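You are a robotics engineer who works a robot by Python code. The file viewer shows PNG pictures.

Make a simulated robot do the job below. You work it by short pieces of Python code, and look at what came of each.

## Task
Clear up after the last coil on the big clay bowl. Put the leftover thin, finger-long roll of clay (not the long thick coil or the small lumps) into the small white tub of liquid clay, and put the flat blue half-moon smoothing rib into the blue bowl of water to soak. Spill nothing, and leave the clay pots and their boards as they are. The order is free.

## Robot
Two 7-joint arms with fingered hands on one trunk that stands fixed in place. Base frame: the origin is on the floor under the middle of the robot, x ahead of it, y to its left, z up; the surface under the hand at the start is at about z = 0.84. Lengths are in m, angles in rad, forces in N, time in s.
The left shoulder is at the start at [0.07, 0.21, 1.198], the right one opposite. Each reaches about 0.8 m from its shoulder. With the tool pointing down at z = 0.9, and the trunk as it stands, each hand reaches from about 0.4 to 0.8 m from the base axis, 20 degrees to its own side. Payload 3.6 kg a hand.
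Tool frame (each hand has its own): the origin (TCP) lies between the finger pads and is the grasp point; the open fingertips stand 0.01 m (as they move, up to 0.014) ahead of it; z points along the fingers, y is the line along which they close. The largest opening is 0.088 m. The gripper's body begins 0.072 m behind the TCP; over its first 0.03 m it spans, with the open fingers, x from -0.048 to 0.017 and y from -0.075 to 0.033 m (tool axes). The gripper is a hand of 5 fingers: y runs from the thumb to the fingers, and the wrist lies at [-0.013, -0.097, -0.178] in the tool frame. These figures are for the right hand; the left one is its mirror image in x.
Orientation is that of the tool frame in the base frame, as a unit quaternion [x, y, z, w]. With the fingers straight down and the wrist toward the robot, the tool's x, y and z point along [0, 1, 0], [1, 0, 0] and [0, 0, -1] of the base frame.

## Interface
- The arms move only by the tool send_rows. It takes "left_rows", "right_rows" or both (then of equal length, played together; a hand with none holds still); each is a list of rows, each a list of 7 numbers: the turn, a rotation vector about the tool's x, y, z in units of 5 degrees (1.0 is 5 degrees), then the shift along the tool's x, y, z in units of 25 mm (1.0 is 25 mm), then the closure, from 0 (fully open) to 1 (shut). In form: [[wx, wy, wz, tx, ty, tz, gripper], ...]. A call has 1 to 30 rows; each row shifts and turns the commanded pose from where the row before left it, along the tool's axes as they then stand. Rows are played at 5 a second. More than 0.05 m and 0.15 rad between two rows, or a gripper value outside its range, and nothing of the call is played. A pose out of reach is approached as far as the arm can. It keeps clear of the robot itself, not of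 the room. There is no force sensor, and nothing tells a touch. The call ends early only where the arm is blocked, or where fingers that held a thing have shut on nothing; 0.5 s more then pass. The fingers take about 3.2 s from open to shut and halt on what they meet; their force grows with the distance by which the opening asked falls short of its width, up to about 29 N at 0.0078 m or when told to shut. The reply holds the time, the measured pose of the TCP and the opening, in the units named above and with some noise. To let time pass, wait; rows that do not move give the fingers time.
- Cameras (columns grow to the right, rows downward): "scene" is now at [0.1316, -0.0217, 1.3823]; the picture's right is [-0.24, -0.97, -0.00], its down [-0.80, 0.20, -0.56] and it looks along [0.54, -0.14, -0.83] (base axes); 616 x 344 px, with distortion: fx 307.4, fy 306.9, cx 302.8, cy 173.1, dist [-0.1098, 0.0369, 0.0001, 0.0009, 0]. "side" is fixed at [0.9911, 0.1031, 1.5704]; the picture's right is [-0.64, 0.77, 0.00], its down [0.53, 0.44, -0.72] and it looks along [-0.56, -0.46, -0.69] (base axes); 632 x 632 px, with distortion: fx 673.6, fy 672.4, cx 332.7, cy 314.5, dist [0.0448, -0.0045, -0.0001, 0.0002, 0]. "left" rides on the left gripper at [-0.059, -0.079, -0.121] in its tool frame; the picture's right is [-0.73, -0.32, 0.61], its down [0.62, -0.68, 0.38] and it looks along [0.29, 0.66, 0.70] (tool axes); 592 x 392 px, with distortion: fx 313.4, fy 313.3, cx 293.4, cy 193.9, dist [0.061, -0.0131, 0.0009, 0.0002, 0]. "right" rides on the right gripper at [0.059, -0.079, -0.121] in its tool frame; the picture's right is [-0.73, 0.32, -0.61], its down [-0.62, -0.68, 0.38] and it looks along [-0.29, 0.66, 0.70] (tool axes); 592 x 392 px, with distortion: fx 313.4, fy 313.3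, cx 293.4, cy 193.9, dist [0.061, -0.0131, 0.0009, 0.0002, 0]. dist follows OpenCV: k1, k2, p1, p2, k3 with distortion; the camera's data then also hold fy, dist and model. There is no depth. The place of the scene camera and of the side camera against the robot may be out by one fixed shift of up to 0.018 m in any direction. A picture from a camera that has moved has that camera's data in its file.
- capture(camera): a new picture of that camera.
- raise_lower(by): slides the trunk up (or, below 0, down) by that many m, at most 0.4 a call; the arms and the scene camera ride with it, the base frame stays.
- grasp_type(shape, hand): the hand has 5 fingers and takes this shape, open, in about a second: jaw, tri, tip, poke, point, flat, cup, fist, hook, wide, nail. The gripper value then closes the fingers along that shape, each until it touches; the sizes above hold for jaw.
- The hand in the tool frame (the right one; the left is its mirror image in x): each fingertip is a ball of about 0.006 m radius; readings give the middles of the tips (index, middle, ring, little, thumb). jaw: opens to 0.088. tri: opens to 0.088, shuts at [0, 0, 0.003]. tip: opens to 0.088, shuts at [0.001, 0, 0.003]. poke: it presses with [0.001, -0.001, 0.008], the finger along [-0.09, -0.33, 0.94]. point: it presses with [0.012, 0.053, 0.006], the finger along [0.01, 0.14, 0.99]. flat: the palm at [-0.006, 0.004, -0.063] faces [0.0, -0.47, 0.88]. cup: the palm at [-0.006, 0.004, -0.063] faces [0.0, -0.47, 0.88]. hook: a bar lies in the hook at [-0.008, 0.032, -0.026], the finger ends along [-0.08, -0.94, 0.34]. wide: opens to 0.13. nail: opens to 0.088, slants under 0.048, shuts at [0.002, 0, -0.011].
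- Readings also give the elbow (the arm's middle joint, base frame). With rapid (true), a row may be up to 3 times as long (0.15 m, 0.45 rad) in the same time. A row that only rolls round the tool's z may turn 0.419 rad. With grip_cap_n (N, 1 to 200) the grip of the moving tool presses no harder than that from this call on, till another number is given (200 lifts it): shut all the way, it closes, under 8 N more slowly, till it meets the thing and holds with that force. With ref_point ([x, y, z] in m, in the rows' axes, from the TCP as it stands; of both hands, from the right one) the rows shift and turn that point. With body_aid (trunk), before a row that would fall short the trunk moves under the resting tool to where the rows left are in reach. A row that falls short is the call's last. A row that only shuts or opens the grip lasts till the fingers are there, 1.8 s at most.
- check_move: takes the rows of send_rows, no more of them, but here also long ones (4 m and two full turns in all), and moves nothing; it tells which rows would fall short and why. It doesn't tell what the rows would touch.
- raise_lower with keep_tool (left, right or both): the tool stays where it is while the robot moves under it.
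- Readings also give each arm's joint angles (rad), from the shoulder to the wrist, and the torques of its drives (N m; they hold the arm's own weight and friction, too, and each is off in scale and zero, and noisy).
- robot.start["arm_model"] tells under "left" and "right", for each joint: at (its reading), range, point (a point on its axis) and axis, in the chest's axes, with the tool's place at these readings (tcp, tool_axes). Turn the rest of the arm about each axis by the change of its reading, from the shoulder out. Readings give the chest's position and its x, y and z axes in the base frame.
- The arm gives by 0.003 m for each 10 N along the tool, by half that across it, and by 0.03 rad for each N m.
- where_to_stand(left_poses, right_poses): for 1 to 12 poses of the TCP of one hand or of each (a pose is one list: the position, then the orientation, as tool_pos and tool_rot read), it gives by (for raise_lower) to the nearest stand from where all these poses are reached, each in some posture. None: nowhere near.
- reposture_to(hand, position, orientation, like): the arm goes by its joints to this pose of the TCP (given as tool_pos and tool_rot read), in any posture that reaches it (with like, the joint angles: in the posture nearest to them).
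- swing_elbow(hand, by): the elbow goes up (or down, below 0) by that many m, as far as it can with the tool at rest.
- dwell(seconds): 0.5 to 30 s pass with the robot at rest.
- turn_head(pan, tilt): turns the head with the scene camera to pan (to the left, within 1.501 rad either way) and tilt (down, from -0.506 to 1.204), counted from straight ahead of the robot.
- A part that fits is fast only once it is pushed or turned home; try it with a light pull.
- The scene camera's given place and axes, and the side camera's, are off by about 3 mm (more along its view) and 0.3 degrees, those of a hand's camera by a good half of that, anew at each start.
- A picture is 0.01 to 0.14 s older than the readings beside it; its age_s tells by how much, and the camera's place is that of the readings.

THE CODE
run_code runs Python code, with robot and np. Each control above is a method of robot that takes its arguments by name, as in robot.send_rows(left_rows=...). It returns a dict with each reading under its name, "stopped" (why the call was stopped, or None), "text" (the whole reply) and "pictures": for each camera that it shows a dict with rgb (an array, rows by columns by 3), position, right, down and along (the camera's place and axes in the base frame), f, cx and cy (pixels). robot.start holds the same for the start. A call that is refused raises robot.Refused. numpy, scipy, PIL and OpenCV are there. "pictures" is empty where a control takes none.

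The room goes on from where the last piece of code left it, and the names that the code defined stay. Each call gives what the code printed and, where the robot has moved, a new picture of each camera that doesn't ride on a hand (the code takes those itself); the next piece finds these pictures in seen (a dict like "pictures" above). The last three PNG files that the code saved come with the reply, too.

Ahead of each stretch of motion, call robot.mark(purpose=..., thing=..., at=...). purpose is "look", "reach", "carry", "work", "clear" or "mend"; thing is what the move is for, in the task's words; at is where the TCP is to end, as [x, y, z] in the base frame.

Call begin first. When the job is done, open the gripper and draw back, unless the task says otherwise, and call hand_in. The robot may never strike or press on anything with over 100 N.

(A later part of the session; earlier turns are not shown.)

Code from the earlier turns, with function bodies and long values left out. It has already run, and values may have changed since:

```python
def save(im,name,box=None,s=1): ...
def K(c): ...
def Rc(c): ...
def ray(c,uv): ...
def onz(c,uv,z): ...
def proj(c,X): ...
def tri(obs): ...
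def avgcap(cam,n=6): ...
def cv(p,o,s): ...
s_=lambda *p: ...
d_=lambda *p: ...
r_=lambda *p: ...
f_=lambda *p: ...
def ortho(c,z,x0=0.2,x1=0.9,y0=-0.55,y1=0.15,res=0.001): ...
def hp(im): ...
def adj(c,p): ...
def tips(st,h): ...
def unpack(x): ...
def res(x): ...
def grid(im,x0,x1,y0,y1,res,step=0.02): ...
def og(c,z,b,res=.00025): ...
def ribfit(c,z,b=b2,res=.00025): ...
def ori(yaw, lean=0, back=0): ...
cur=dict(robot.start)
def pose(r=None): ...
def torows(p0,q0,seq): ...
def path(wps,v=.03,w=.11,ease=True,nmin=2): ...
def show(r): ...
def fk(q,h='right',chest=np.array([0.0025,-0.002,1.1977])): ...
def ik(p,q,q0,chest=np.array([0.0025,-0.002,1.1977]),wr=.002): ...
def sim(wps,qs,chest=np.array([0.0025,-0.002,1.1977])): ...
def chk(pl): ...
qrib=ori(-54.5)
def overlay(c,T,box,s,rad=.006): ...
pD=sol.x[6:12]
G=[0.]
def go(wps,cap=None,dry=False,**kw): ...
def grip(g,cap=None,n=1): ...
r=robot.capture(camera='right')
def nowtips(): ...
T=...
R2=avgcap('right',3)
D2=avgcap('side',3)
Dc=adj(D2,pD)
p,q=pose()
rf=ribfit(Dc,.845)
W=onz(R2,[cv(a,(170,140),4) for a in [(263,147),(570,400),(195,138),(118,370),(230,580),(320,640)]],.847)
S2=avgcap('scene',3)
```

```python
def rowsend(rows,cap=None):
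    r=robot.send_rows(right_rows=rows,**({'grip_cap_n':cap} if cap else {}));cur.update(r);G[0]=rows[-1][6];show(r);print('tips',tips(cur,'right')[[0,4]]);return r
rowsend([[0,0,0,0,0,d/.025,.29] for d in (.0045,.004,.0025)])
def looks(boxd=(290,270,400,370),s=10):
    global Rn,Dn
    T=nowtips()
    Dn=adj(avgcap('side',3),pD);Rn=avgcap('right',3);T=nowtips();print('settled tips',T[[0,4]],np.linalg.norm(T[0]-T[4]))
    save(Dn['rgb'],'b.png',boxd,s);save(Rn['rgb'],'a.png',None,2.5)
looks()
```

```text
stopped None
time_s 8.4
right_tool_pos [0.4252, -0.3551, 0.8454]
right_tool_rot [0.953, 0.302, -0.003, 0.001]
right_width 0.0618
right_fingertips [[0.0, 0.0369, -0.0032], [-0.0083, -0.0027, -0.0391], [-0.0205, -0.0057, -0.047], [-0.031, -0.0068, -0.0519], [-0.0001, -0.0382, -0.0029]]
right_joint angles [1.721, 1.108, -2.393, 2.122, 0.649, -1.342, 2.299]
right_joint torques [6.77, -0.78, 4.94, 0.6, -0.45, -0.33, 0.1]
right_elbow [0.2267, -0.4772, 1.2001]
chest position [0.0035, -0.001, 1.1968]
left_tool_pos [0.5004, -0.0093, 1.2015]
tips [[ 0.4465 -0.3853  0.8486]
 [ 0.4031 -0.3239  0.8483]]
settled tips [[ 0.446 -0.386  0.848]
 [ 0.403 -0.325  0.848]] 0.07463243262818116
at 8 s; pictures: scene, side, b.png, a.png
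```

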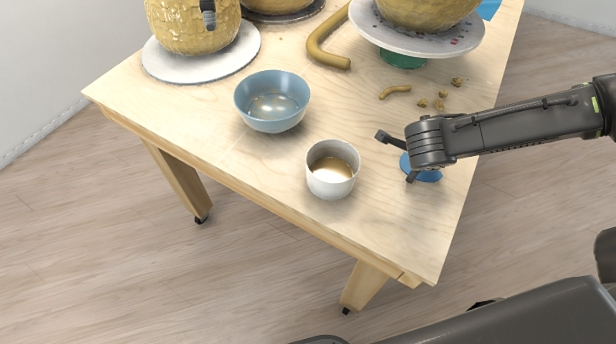

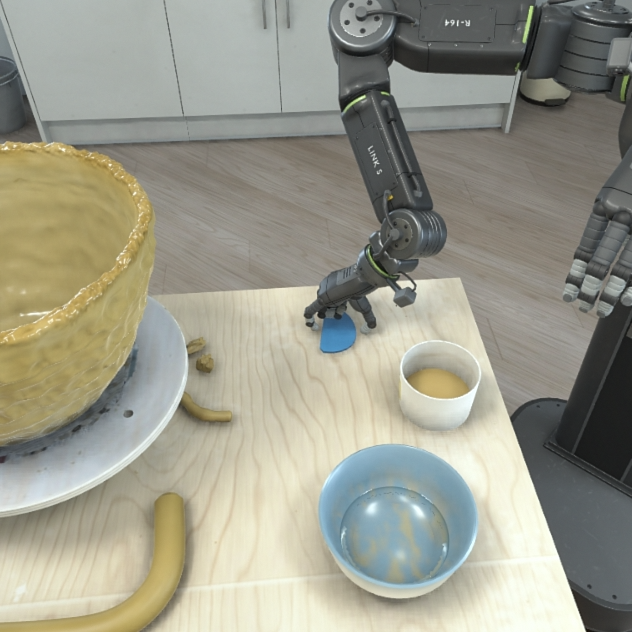

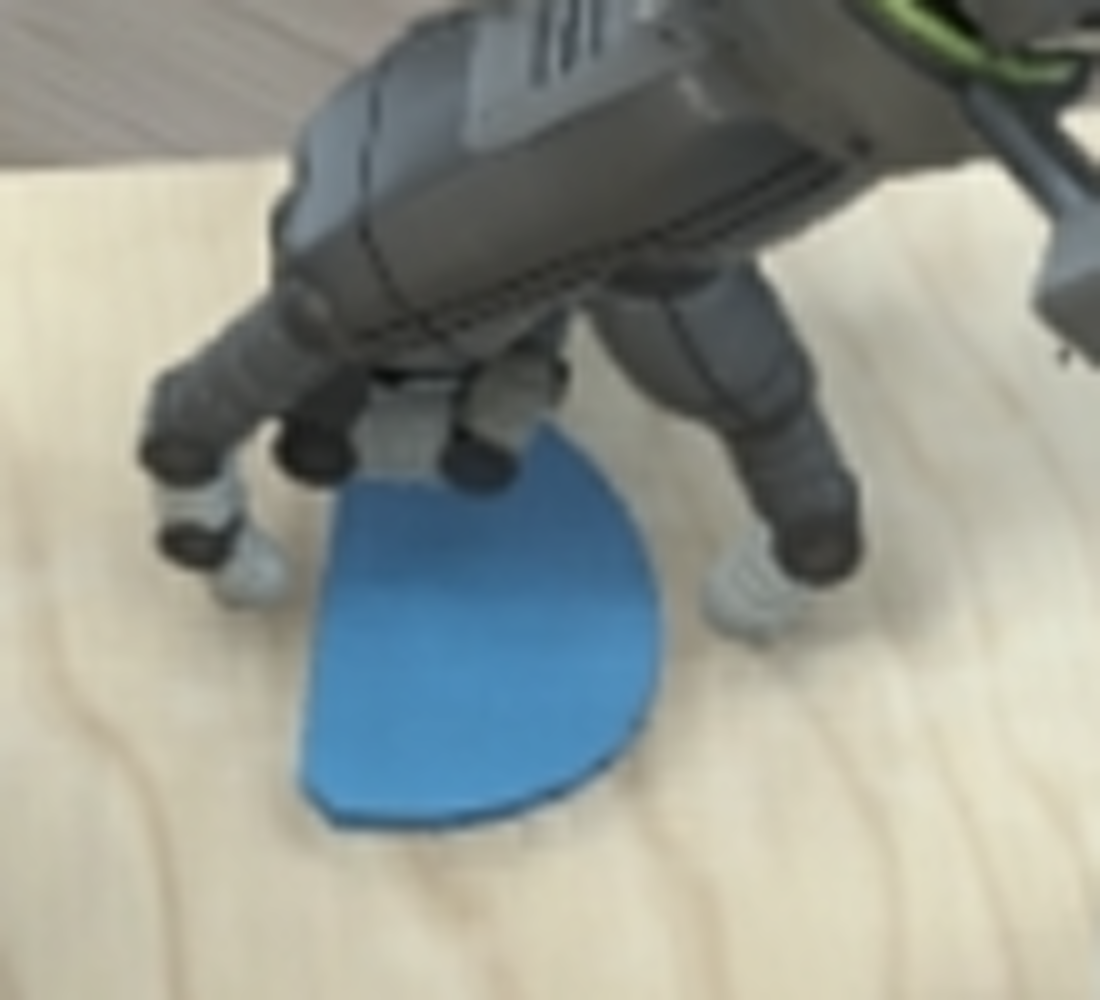

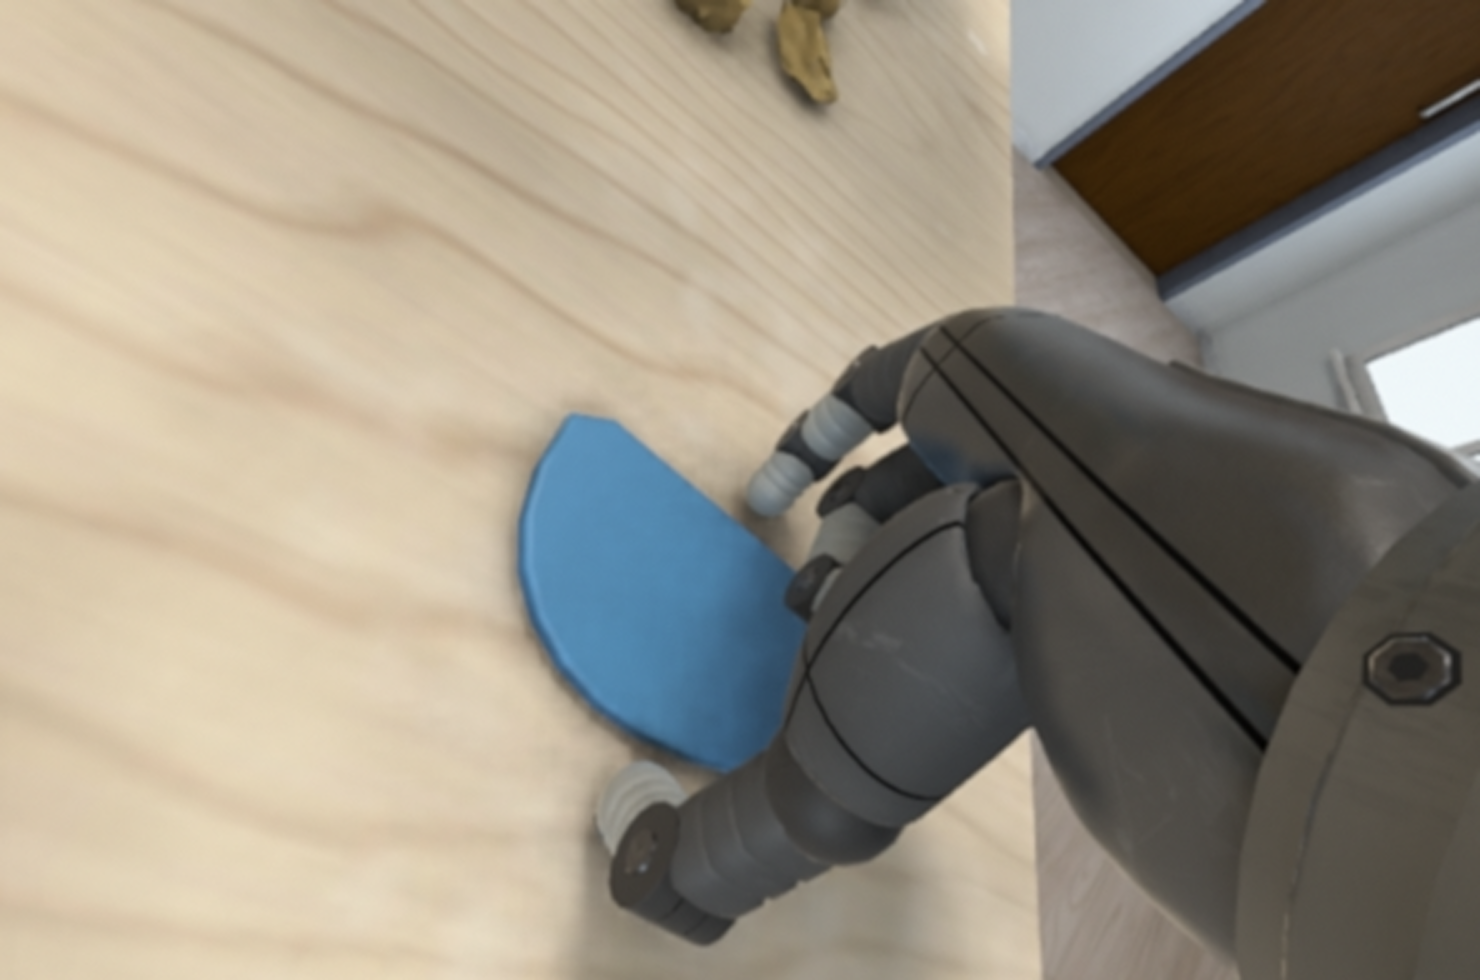

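```python
rowsend([[0,0,0,0,0,.0015/.025,.29]])
rowsend([[0,0,0,0,0,0,1.]],cap=5)
looks()
```

```text
stopped None
time_s 8.8
right_tool_pos [0.4253, -0.3553, 0.8449]
right_tool_rot [0.953, 0.302, -0.003, 0.001]
right_width 0.0618
right_fingertips [[0.0, 0.0369, -0.0032], [-0.0083, -0.0027, -0.0391], [-0.0205, -0.0057, -0.047], [-0.031, -0.0068, -0.0519], [-0.0001, -0.0382, -0.0029]]
right_joint angles [1.717, 1.108, -2.393, 2.119, 0.648, -1.339, 2.299]
right_joint torques [5.66, -0.53, 4.2, 0.41, -0.11, -0.27, 0.12]
right_elbow [0.227, -0.4747, 1.202]
chest position [0.0033, -0.0006, 1.1968]
left_tool_pos [0.5003, -0.0088, 1.2017]
tips [[ 0.4466 -0.3855  0.8481]
 [ 0.4032 -0.3241  0.8478]]
stopped None
time_s 11.8
right_tool_pos [0.4251, -0.356, 0.8437]
right_tool_rot [0.953, 0.302, -0.003, 0.001]
right_width 0.0
right_fingertips [[0.0032, 0.0042, -0.0095], [-0.0076, -0.0028, -0.0394], [-0.0205, -0.0057, -0.047], [-0.031, -0.0068, -0.0519], [0.0023, -0.0054, -0.0109]]
right_joint angles [1.714, 1.107, -2.393, 2.117, 0.644, -1.339, 2.302]
right_joint torques [7.21, -1.4, 4.52, 0.8, -0.37, -0.42, 0.15]
right_elbow [0.2253, -0.4764, 1.1995]
chest position [0.0035, -0.0008, 1.1968]
left_tool_pos [0.5005, -0.0091, 1.2015]
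tips [[ 0.4302 -0.3576  0.8532]
 [ 0.4239 -0.3502  0.8546]]
settled tips [[ 0.43  -0.358  0.853]
 [ 0.424 -0.351  0.854]] 0.009273618495495711
at 12 s; pictures: scene, side, b.png, a.png
```

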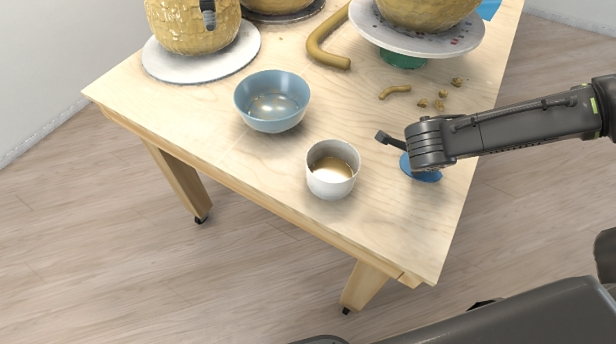

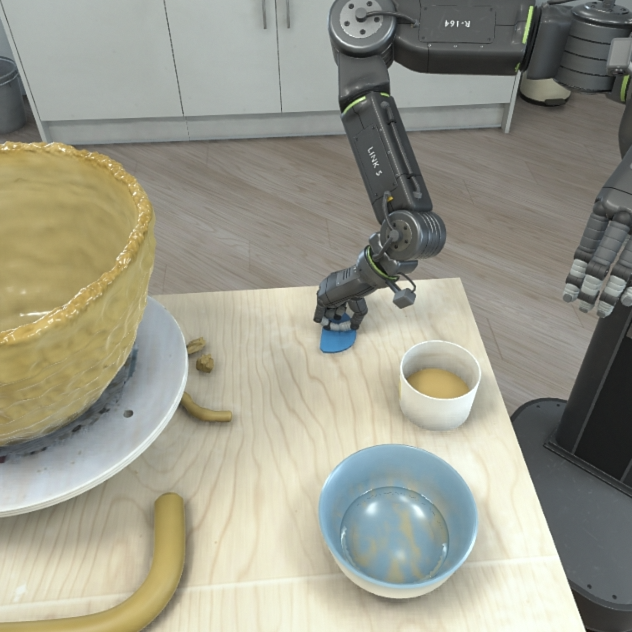

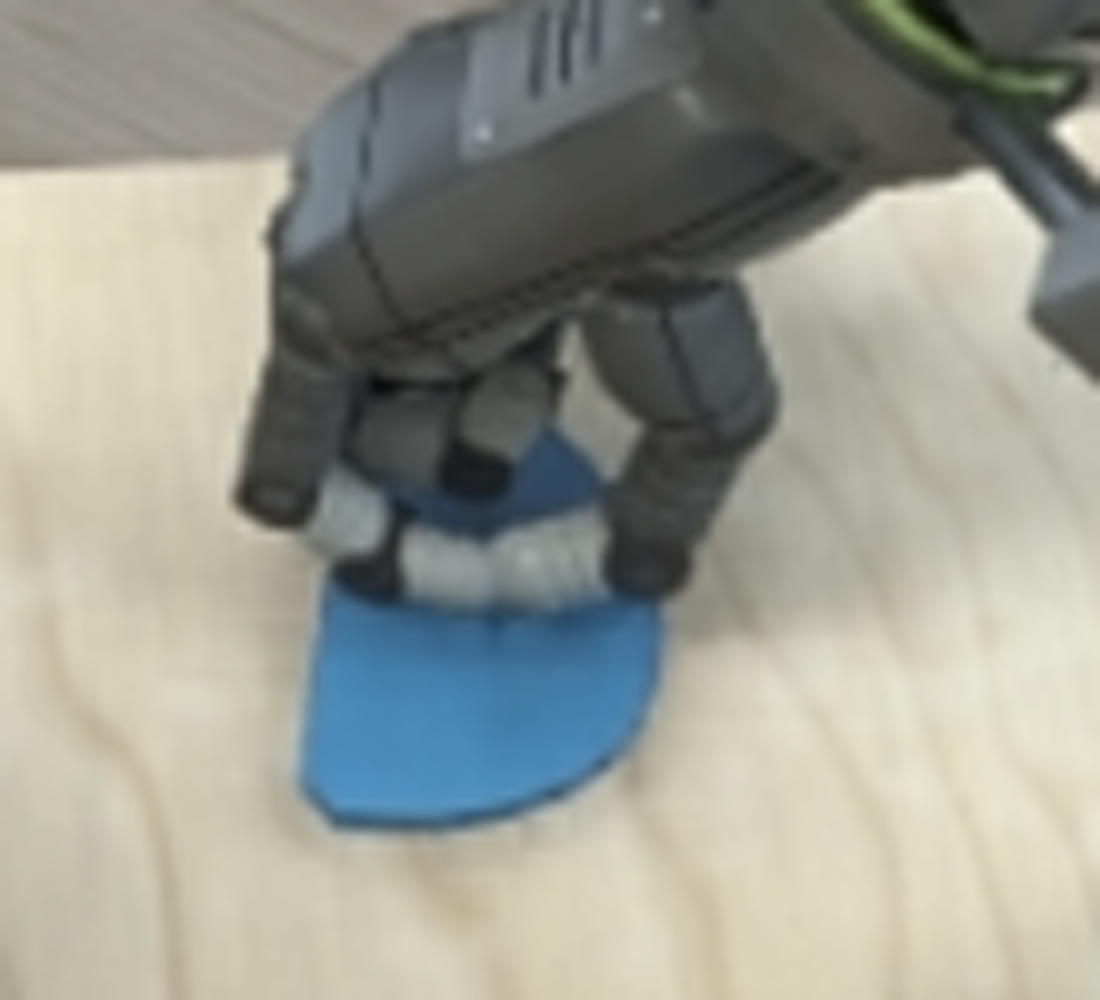

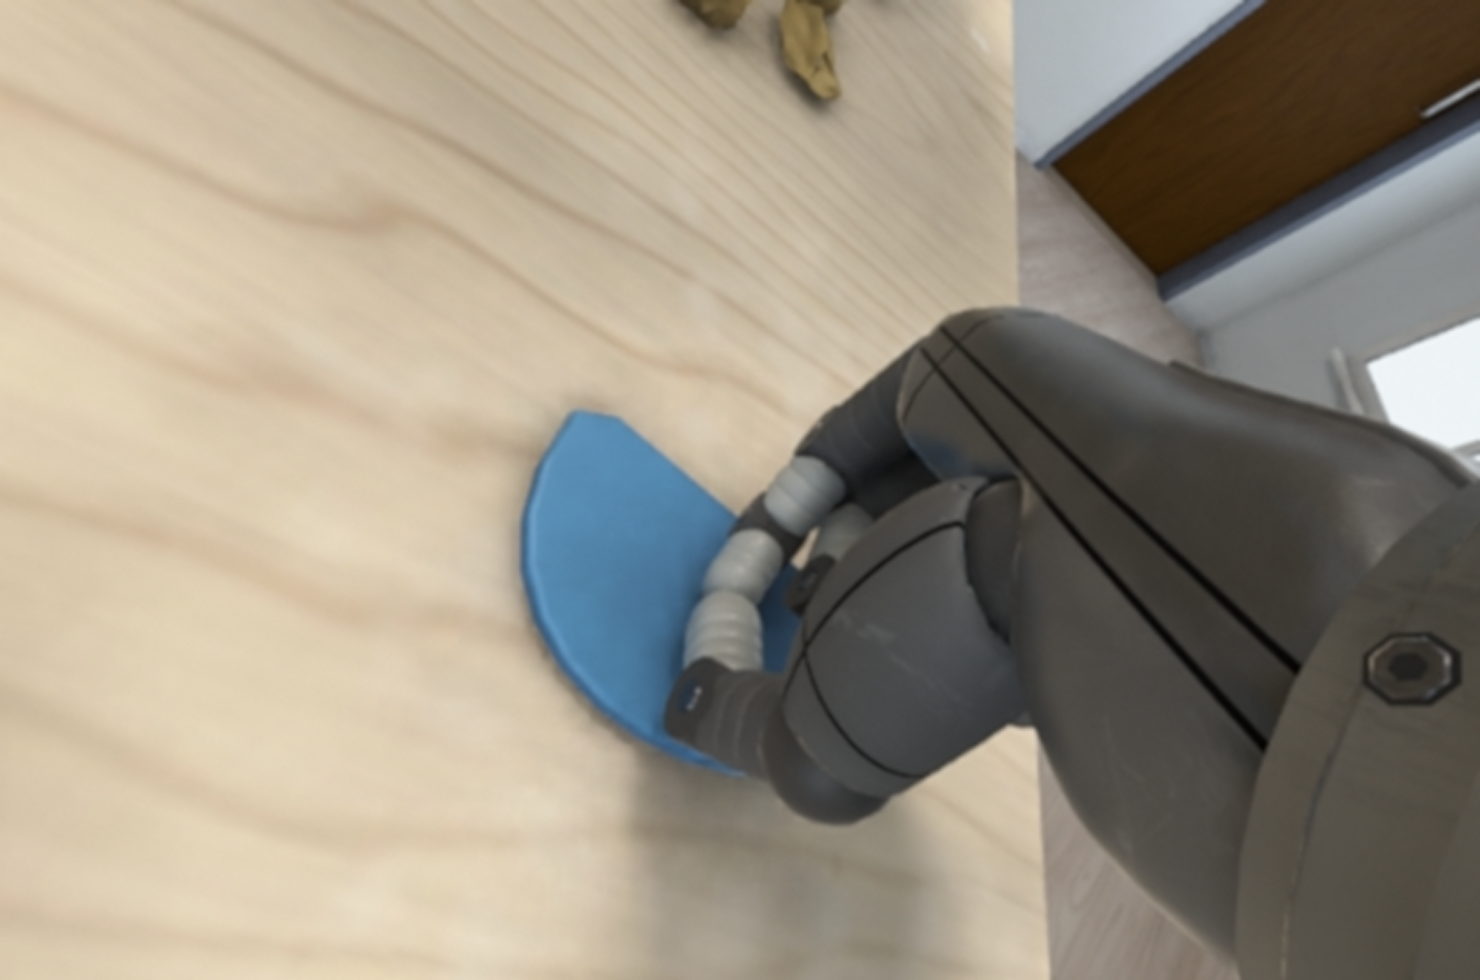

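```python
robot.mark(purpose='mend',thing='flat blue half-moon smoothing rib',at=[.425,-.356,.849])
rowsend([[0,0,0,0,0,-.005/.025,1.],[0,0,0,0,0,0,.47]])
print(nowtips()[[0,4]])
rowsend([[0,0,0,0,0,0,.41]])
print(nowtips()[[0,4]])
rowsend([[0,0,0,0,0,0,.35]])
looks()
```

```text
stopped None
time_s 13.2
right_tool_pos [0.4251, -0.3544, 0.8483]
right_tool_rot [0.953, 0.302, -0.003, 0.001]
right_width 0.0478
right_fingertips [[0.0018, 0.0288, -0.0096], [-0.0076, -0.0028, -0.0394], [-0.0207, -0.0052, -0.046], [-0.031, -0.0068, -0.0519], [0.001, -0.0298, -0.011]]
right_joint angles [1.728, 1.117, -2.389, 2.131, 0.651, -1.349, 2.29]
right_joint torques [6.77, -1.34, 4.75, 0.69, -0.38, -0.34, 0.16]
right_elbow [0.2258, -0.4773, 1.2]
chest position [0.0035, -0.0009, 1.1968]
left_tool_pos [0.5005, -0.0091, 1.2015]
tips [[ 0.4432 -0.3769  0.8579]
 [ 0.4088 -0.3294  0.8593]]
[[ 0.443 -0.379  0.859]
 [ 0.408 -0.332  0.859]]
stopped None
time_s 13.8
right_tool_pos [0.4251, -0.3544, 0.8483]
right_tool_rot [0.953, 0.302, -0.003, 0.001]
right_width 0.0508
right_fingertips [[-0.0006, 0.0318, -0.0088], [-0.0076, -0.0028, -0.0394], [-0.0207, -0.0052, -0.046], [-0.031, -0.0068, -0.0519], [-0.0002, -0.033, -0.0091]]
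right_joint angles [1.728, 1.117, -2.389, 2.131, 0.651, -1.349, 2.29]
right_joint torques [7.08, -1.33, 4.68, 0.62, -0.36, -0.36, 0.14]
right_elbow [0.2258, -0.4773, 1.2]
chest position [0.0035, -0.0008, 1.1968]
left_tool_pos [0.5005, -0.0091, 1.2015]
tips [[ 0.443  -0.3807  0.8571]
 [ 0.406  -0.3275  0.8574]]
[[ 0.443 -0.382  0.857]
 [ 0.406 -0.329  0.857]]
stopped None
time_s 14.4
right_tool_pos [0.4251, -0.3544, 0.8483]
right_tool_rot [0.953, 0.302, -0.003, 0.001]
right_width 0.0566
right_fingertips [[-0.0015, 0.0345, -0.0043], [-0.0076, -0.0028, -0.0394], [-0.0207, -0.0052, -0.046], [-0.031, -0.0068, -0.0519], [-0.0004, -0.035, -0.0063]]
right_joint angles [1.728, 1.117, -2.389, 2.131, 0.651, -1.349, 2.29]
right_joint torques [7.12, -1.36, 4.75, 0.65, -0.37, -0.38, 0.16]
right_elbow [0.2258, -0.4773, 1.2]
chest position [0.0035, -0.0008, 1.1968]
left_tool_pos [0.5005, -0.0091, 1.2015]
tips [[ 0.4438 -0.3835  0.8526]
 [ 0.4046 -0.326   0.8546]]
settled tips [[ 0.445 -0.385  0.854]
 [ 0.405 -0.328  0.854]] 0.06963476143421472
at 14 s; pictures: scene, side, b.png, a.png
```

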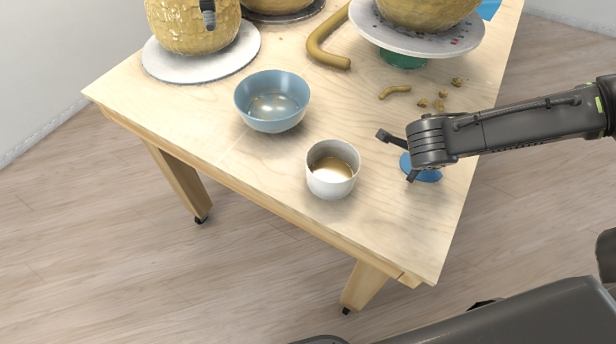

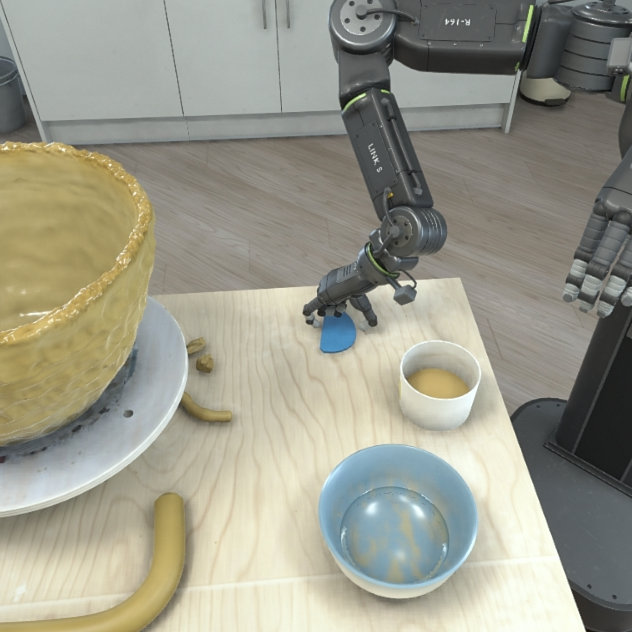

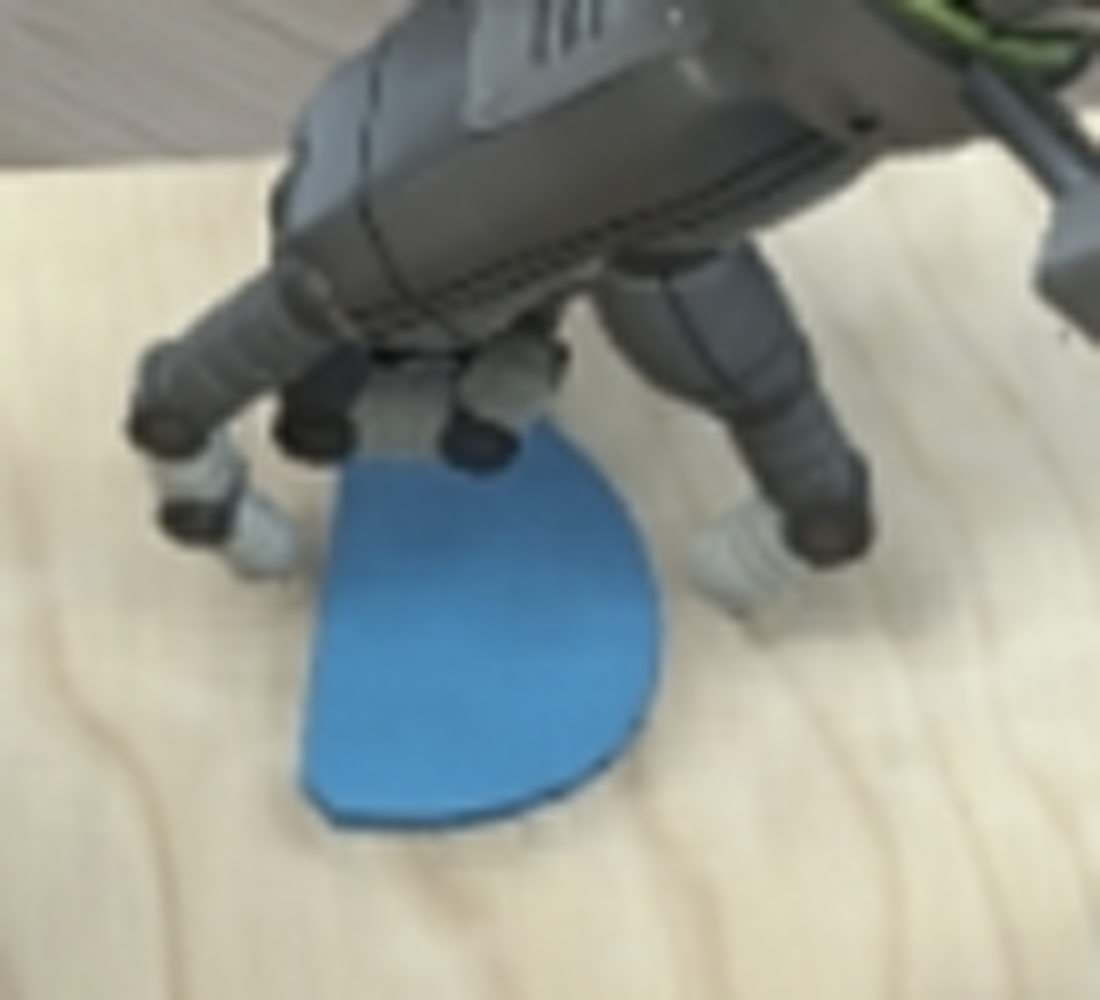

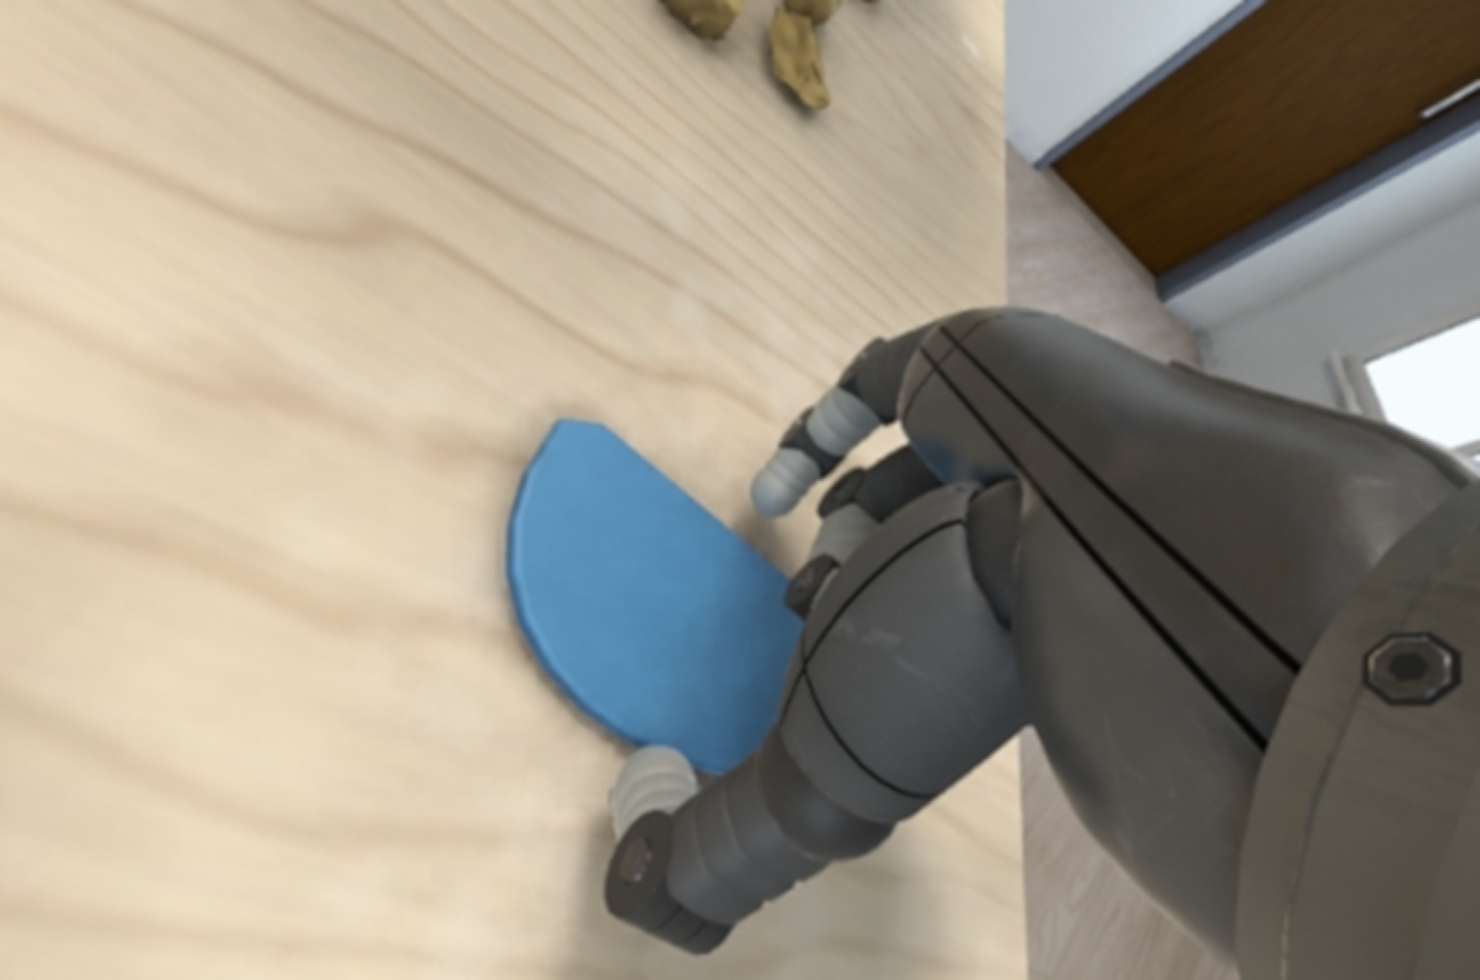

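```python
robot.mark(purpose='reach',thing='flat blue half-moon smoothing rib',at=[.425,-.3555,.839])
rowsend([[0,0,0,0,.0005/.025,.0045/.025,.35],[0,0,0,0,0,.003/.025,.35],[0,0,0,0,0,.0013/.025,.35],[0,0,0,0,0,.0013/.025,.40]])
looks()
```

```text
stopped None
time_s 15.8
right_tool_pos [0.4246, -0.3561, 0.8398]
right_tool_rot [0.954, 0.301, -0.001, 0.003]
right_width 0.0546
right_fingertips [[-0.0002, 0.0298, -0.0065], [-0.0063, -0.0029, -0.0446], [-0.0206, -0.0052, -0.0498], [-0.0301, -0.0058, -0.0549], [0.0001, -0.0311, -0.0081]]
right_joint angles [1.698, 1.105, -2.388, 2.108, 0.634, -1.335, 2.306]
right_joint torques [5.3, -1.24, 3.42, 0.91, 0.14, -0.06, 0.12]
right_elbow [0.2276, -0.4736, 1.1971]
chest position [0.0031, -0.0005, 1.1968]
left_tool_pos [0.5003, -0.0089, 1.2015]
tips [[ 0.4415 -0.3806  0.8465]
 [ 0.4068 -0.3305  0.8477]]
settled tips [[ 0.443 -0.381  0.845]
 [ 0.407 -0.331  0.846]] 0.0616198020120156
at 16 s; pictures: scene, side, b.png, a.png
```

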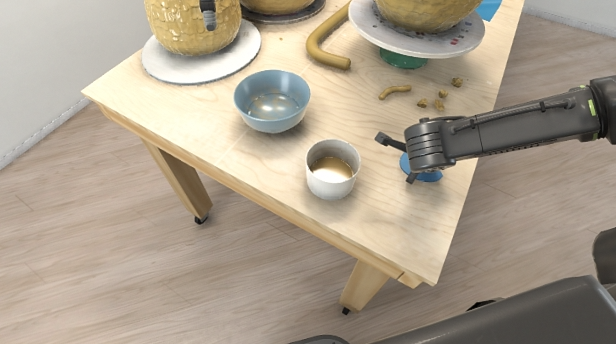

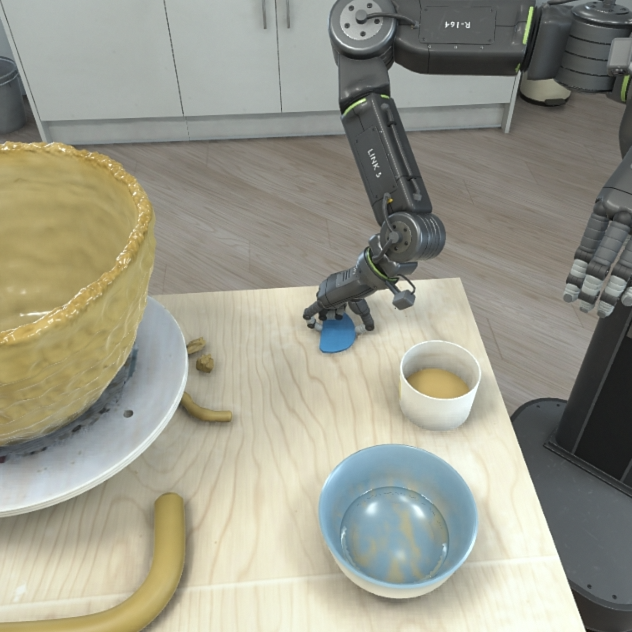

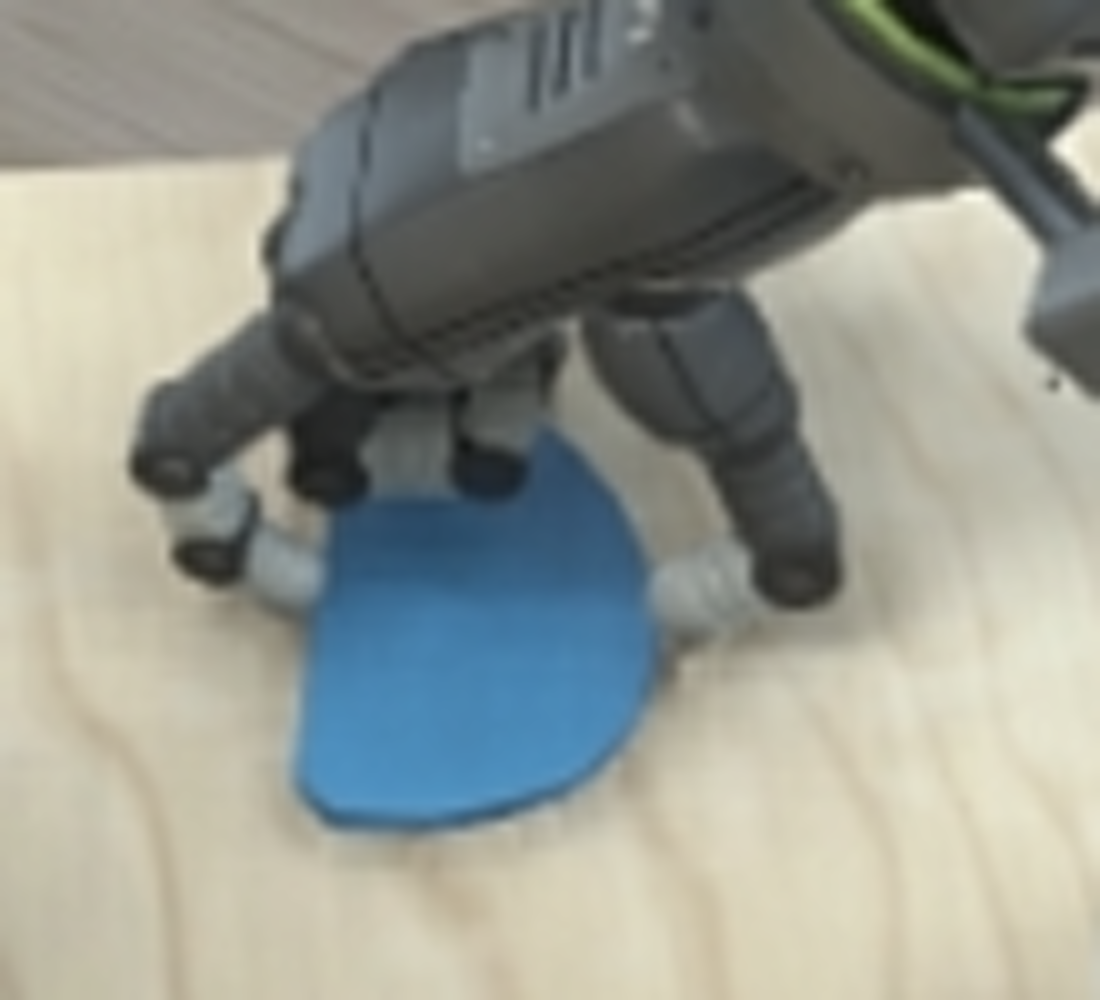

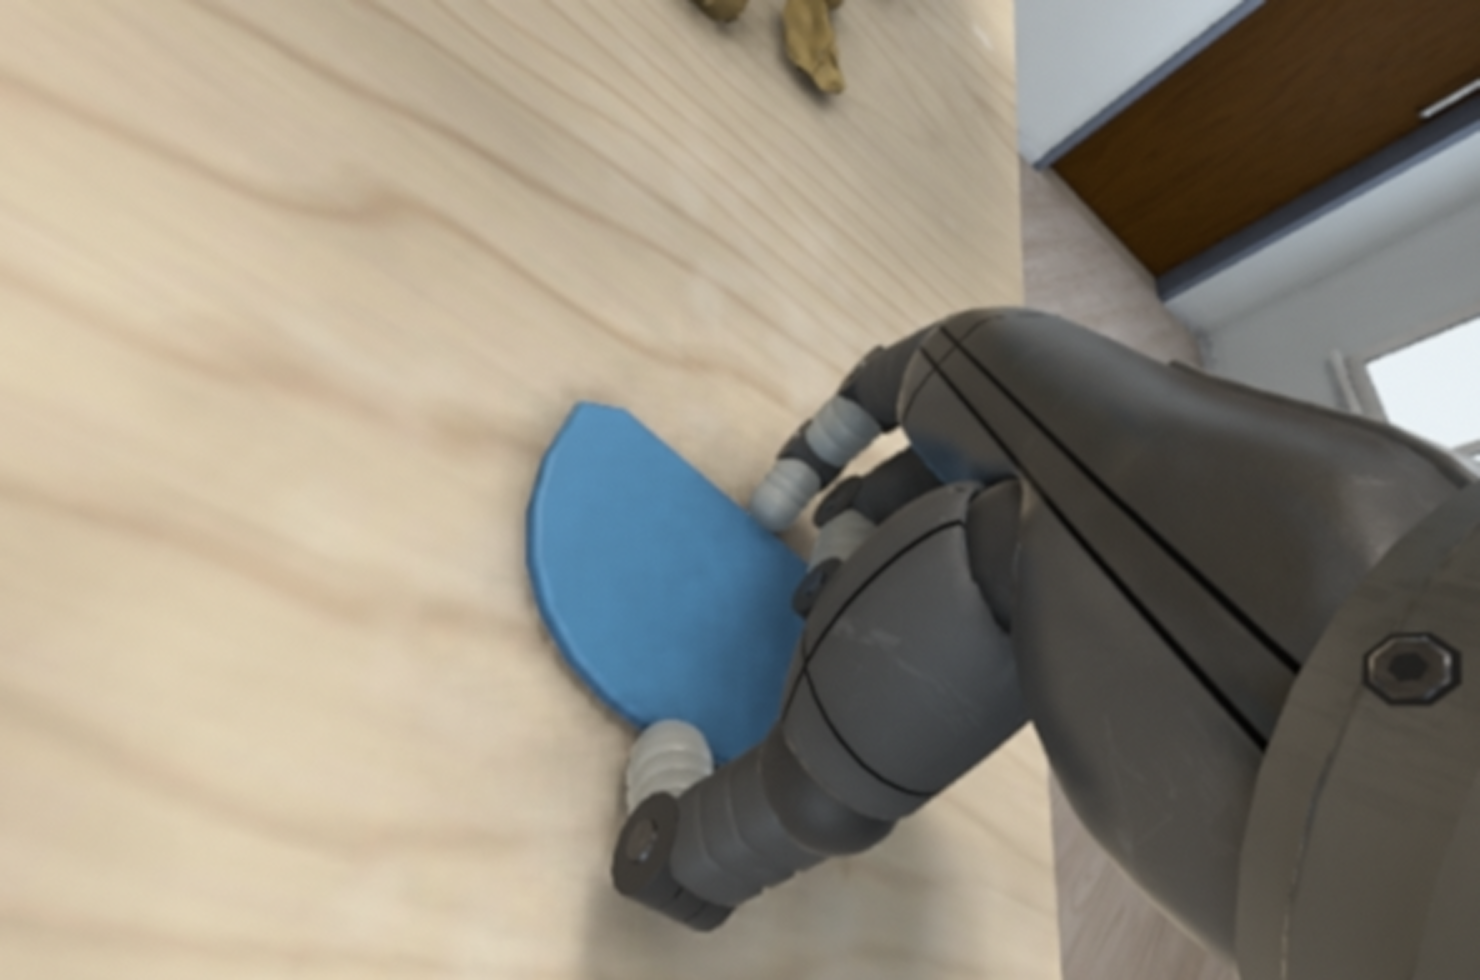

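```python
r=rowsend([[0,0,0,0,0,0,1.]],cap=5)
if r['right_width']>.04:
    robot.mark(purpose='carry',thing='flat blue half-moon smoothing rib',at=[.65,-.09,.865])
    rowsend([[0,0,0,0,0,-d/.025,1.] for d in (.005,.008,.008,.008)])
looks((290,260,400,360))
```

```text
stopped None
time_s 16.2
right_tool_pos [0.4246, -0.3561, 0.8398]
right_tool_rot [0.954, 0.301, -0.001, 0.002]
right_width 0.0546
right_fingertips [[-0.0002, 0.0298, -0.0065], [-0.0068, -0.0024, -0.0471], [-0.0207, -0.0064, -0.0523], [-0.0312, -0.0061, -0.0576], [0.0001, -0.0311, -0.0081]]
right_joint angles [1.698, 1.105, -2.388, 2.108, 0.634, -1.335, 2.306]
right_joint torques [5.37, -0.98, 3.19, 0.98, 0.17, -0.04, 0.13]
right_elbow [0.2277, -0.4777, 1.1957]
chest position [0.0031, -0.0004, 1.1968]
left_tool_pos [0.5002, -0.0089, 1.2016]
tips [[ 0.4415 -0.3806  0.8464]
 [ 0.4068 -0.3305  0.8478]]
stopped stopped in row 4 (right hand): the held thing left the tool; the commanded pose is now the measured one
time_s 17.5
right_tool_pos [0.4245, -0.357, 0.8667]
right_tool_rot [0.954, 0.3, -0.002, 0.0]
right_width 0.0417
right_fingertips [[0.0015, 0.0261, -0.0099], [-0.0071, -0.0035, -0.0395], [-0.0205, -0.0058, -0.0471], [-0.0292, -0.0076, -0.0522], [-0.0001, -0.0269, -0.0104]]
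right_joint angles [1.763, 1.155, -2.36, 2.164, 0.682, -1.384, 2.239]
right_joint torques [7.28, -1.2, 5.06, 0.61, -0.32, -0.31, 0.14]
right_elbow [0.214, -0.4807, 1.2052]
chest position [0.0035, -0.0008, 1.1967]
left_tool_pos [0.5004, -0.0092, 1.2019]
tips [[ 0.4407 -0.3775  0.8766]
 [ 0.4091 -0.335   0.8771]]
settled tips [[ 0.431 -0.359  0.877]
 [ 0.42  -0.345  0.878]] 0.017832554500127024
at 19 s; pictures: scene, side, b.png, a.png
```

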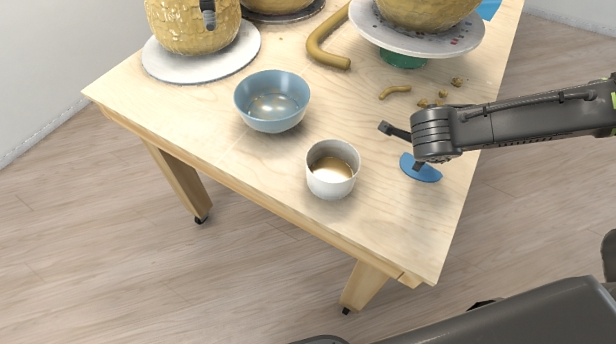

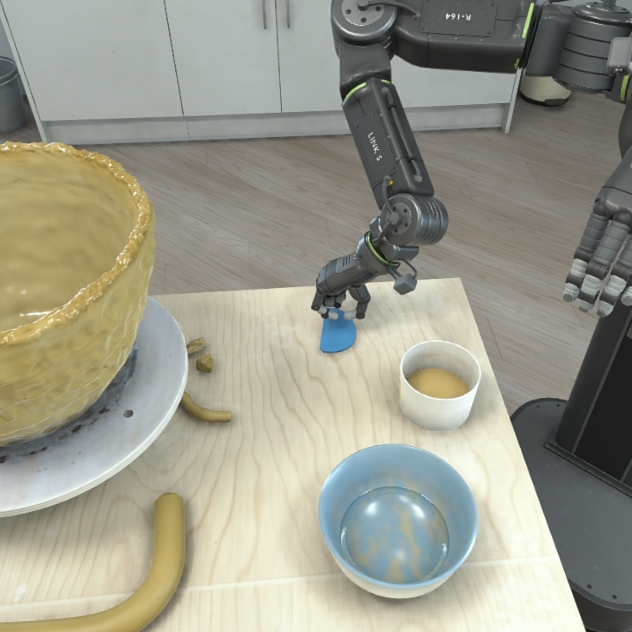

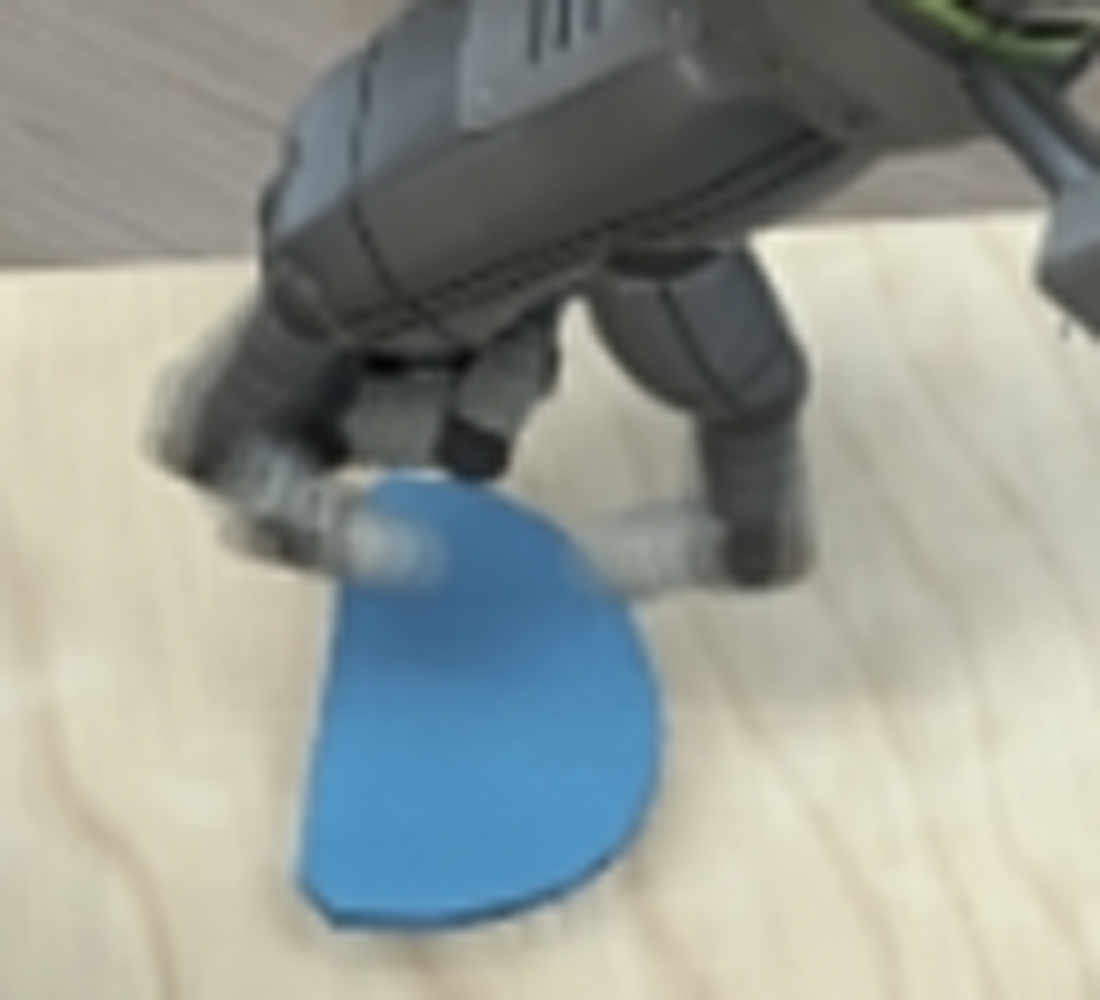

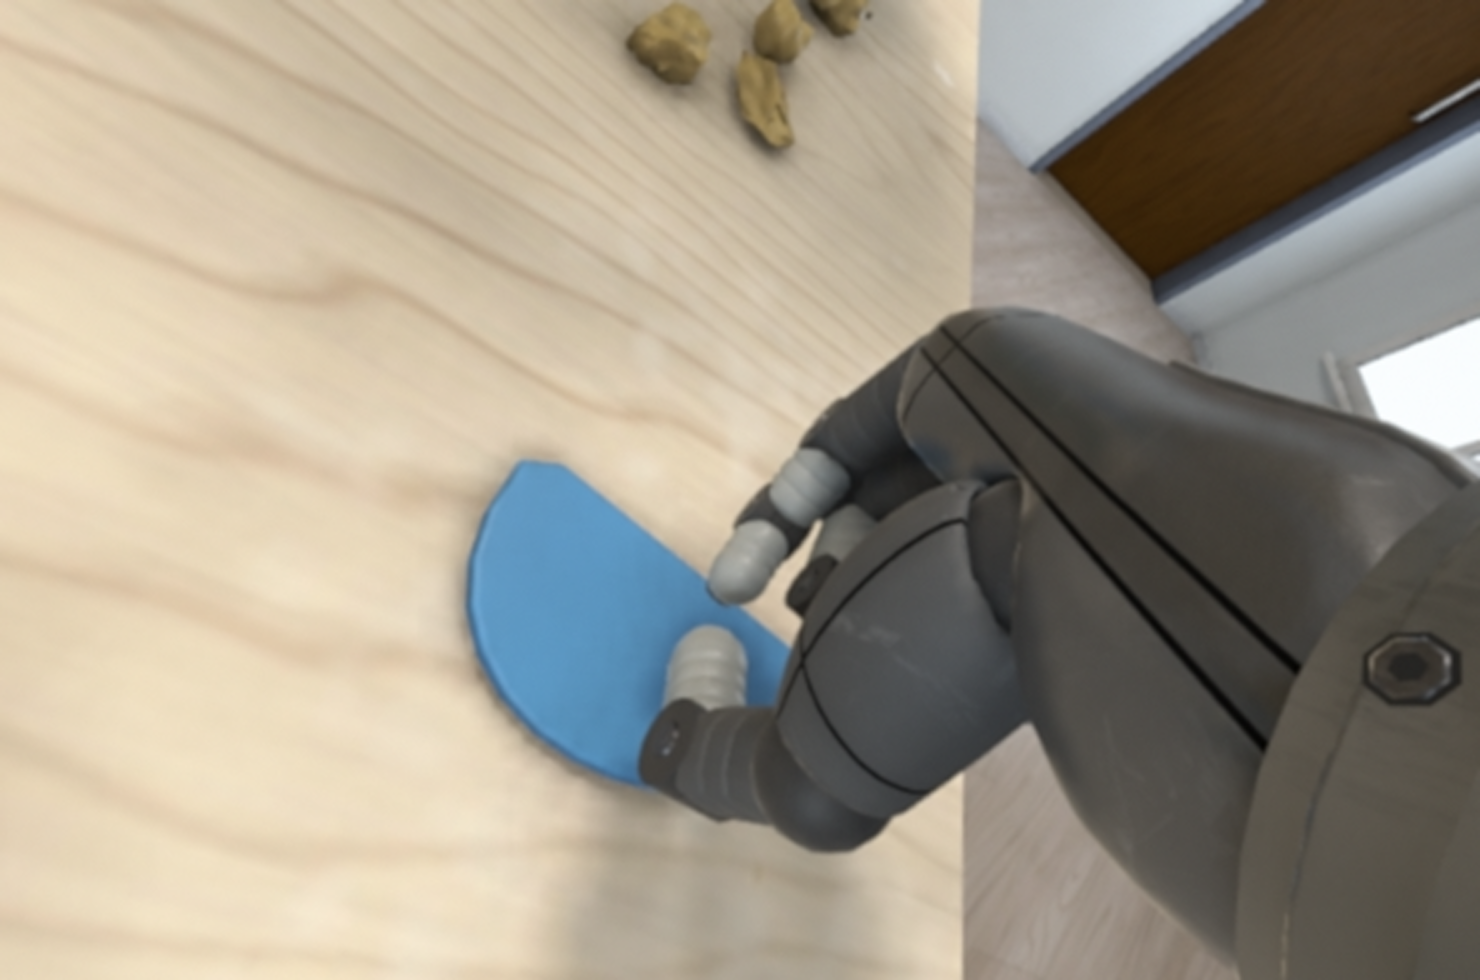

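```python
robot.mark(purpose='mend',thing='flat blue half-moon smoothing rib',at=[.4255,-.355,.85])
r=robot.grasp_type(shape='tri',hand='right');cur.update(r);show(r);G[0]=0.
p,q=pose()
tg=np.array([.4258,-.3550,.857])
seq=[(p+(tg-p)*s,q,.31) for s in (.15,.35,.55,.75,.9,1)]
rowsend(torows(p,q,seq),cap=10)
import time
time.sleep(.5)
looks()
```

```text
stopped None
time_s 19.8
right_tool_pos [0.4245, -0.3571, 0.8666]
right_tool_rot [0.954, 0.301, -0.003, 0.0]
right_width 0.0829
right_fingertips [[0.0065, 0.0448, 0.0036], [-0.0078, 0.0458, 0.0043], [-0.0205, -0.0058, -0.0471], [-0.0292, -0.0076, -0.0522], [0.0013, -0.0488, 0.0028]]
right_joint angles [1.763, 1.155, -2.36, 2.162, 0.682, -1.384, 2.239]
right_joint torques [7.05, -1.85, 4.9, 0.69, -0.43, -0.35, 0.17]
right_elbow [0.214, -0.4807, 1.2052]
chest position [0.0035, -0.0009, 1.1968]
left_tool_pos [0.5004, -0.0092, 1.2018]
stopped None
time_s 21.3
right_tool_pos [0.4259, -0.3548, 0.8575]
right_tool_rot [0.954, 0.301, -0.003, 0.001]
right_width 0.0608
right_fingertips [[0.0074, 0.0364, 0.0032], [-0.0074, 0.0358, 0.0047], [-0.0205, -0.0058, -0.0471], [-0.0292, -0.0076, -0.0522], [0.0, -0.0374, 0.0028]]
right_joint angles [1.733, 1.133, -2.356, 2.145, 0.67, -1.374, 2.262]
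right_joint torques [6.64, -2.13, 4.91, 0.37, -0.47, -0.3, 0.19]
right_elbow [0.2199, -0.4802, 1.2003]
chest position [0.0035, -0.0009, 1.1968]
left_tool_pos [0.5004, -0.0092, 1.2018]
tips [[ 0.4528 -0.3804  0.8543]
 [ 0.4044 -0.3242  0.8547]]
settled tips [[ 0.453 -0.38   0.855]
 [ 0.406 -0.324  0.855]] 0.07310950690573695
at 21 s; pictures: scene, side, b.png, a.png
```

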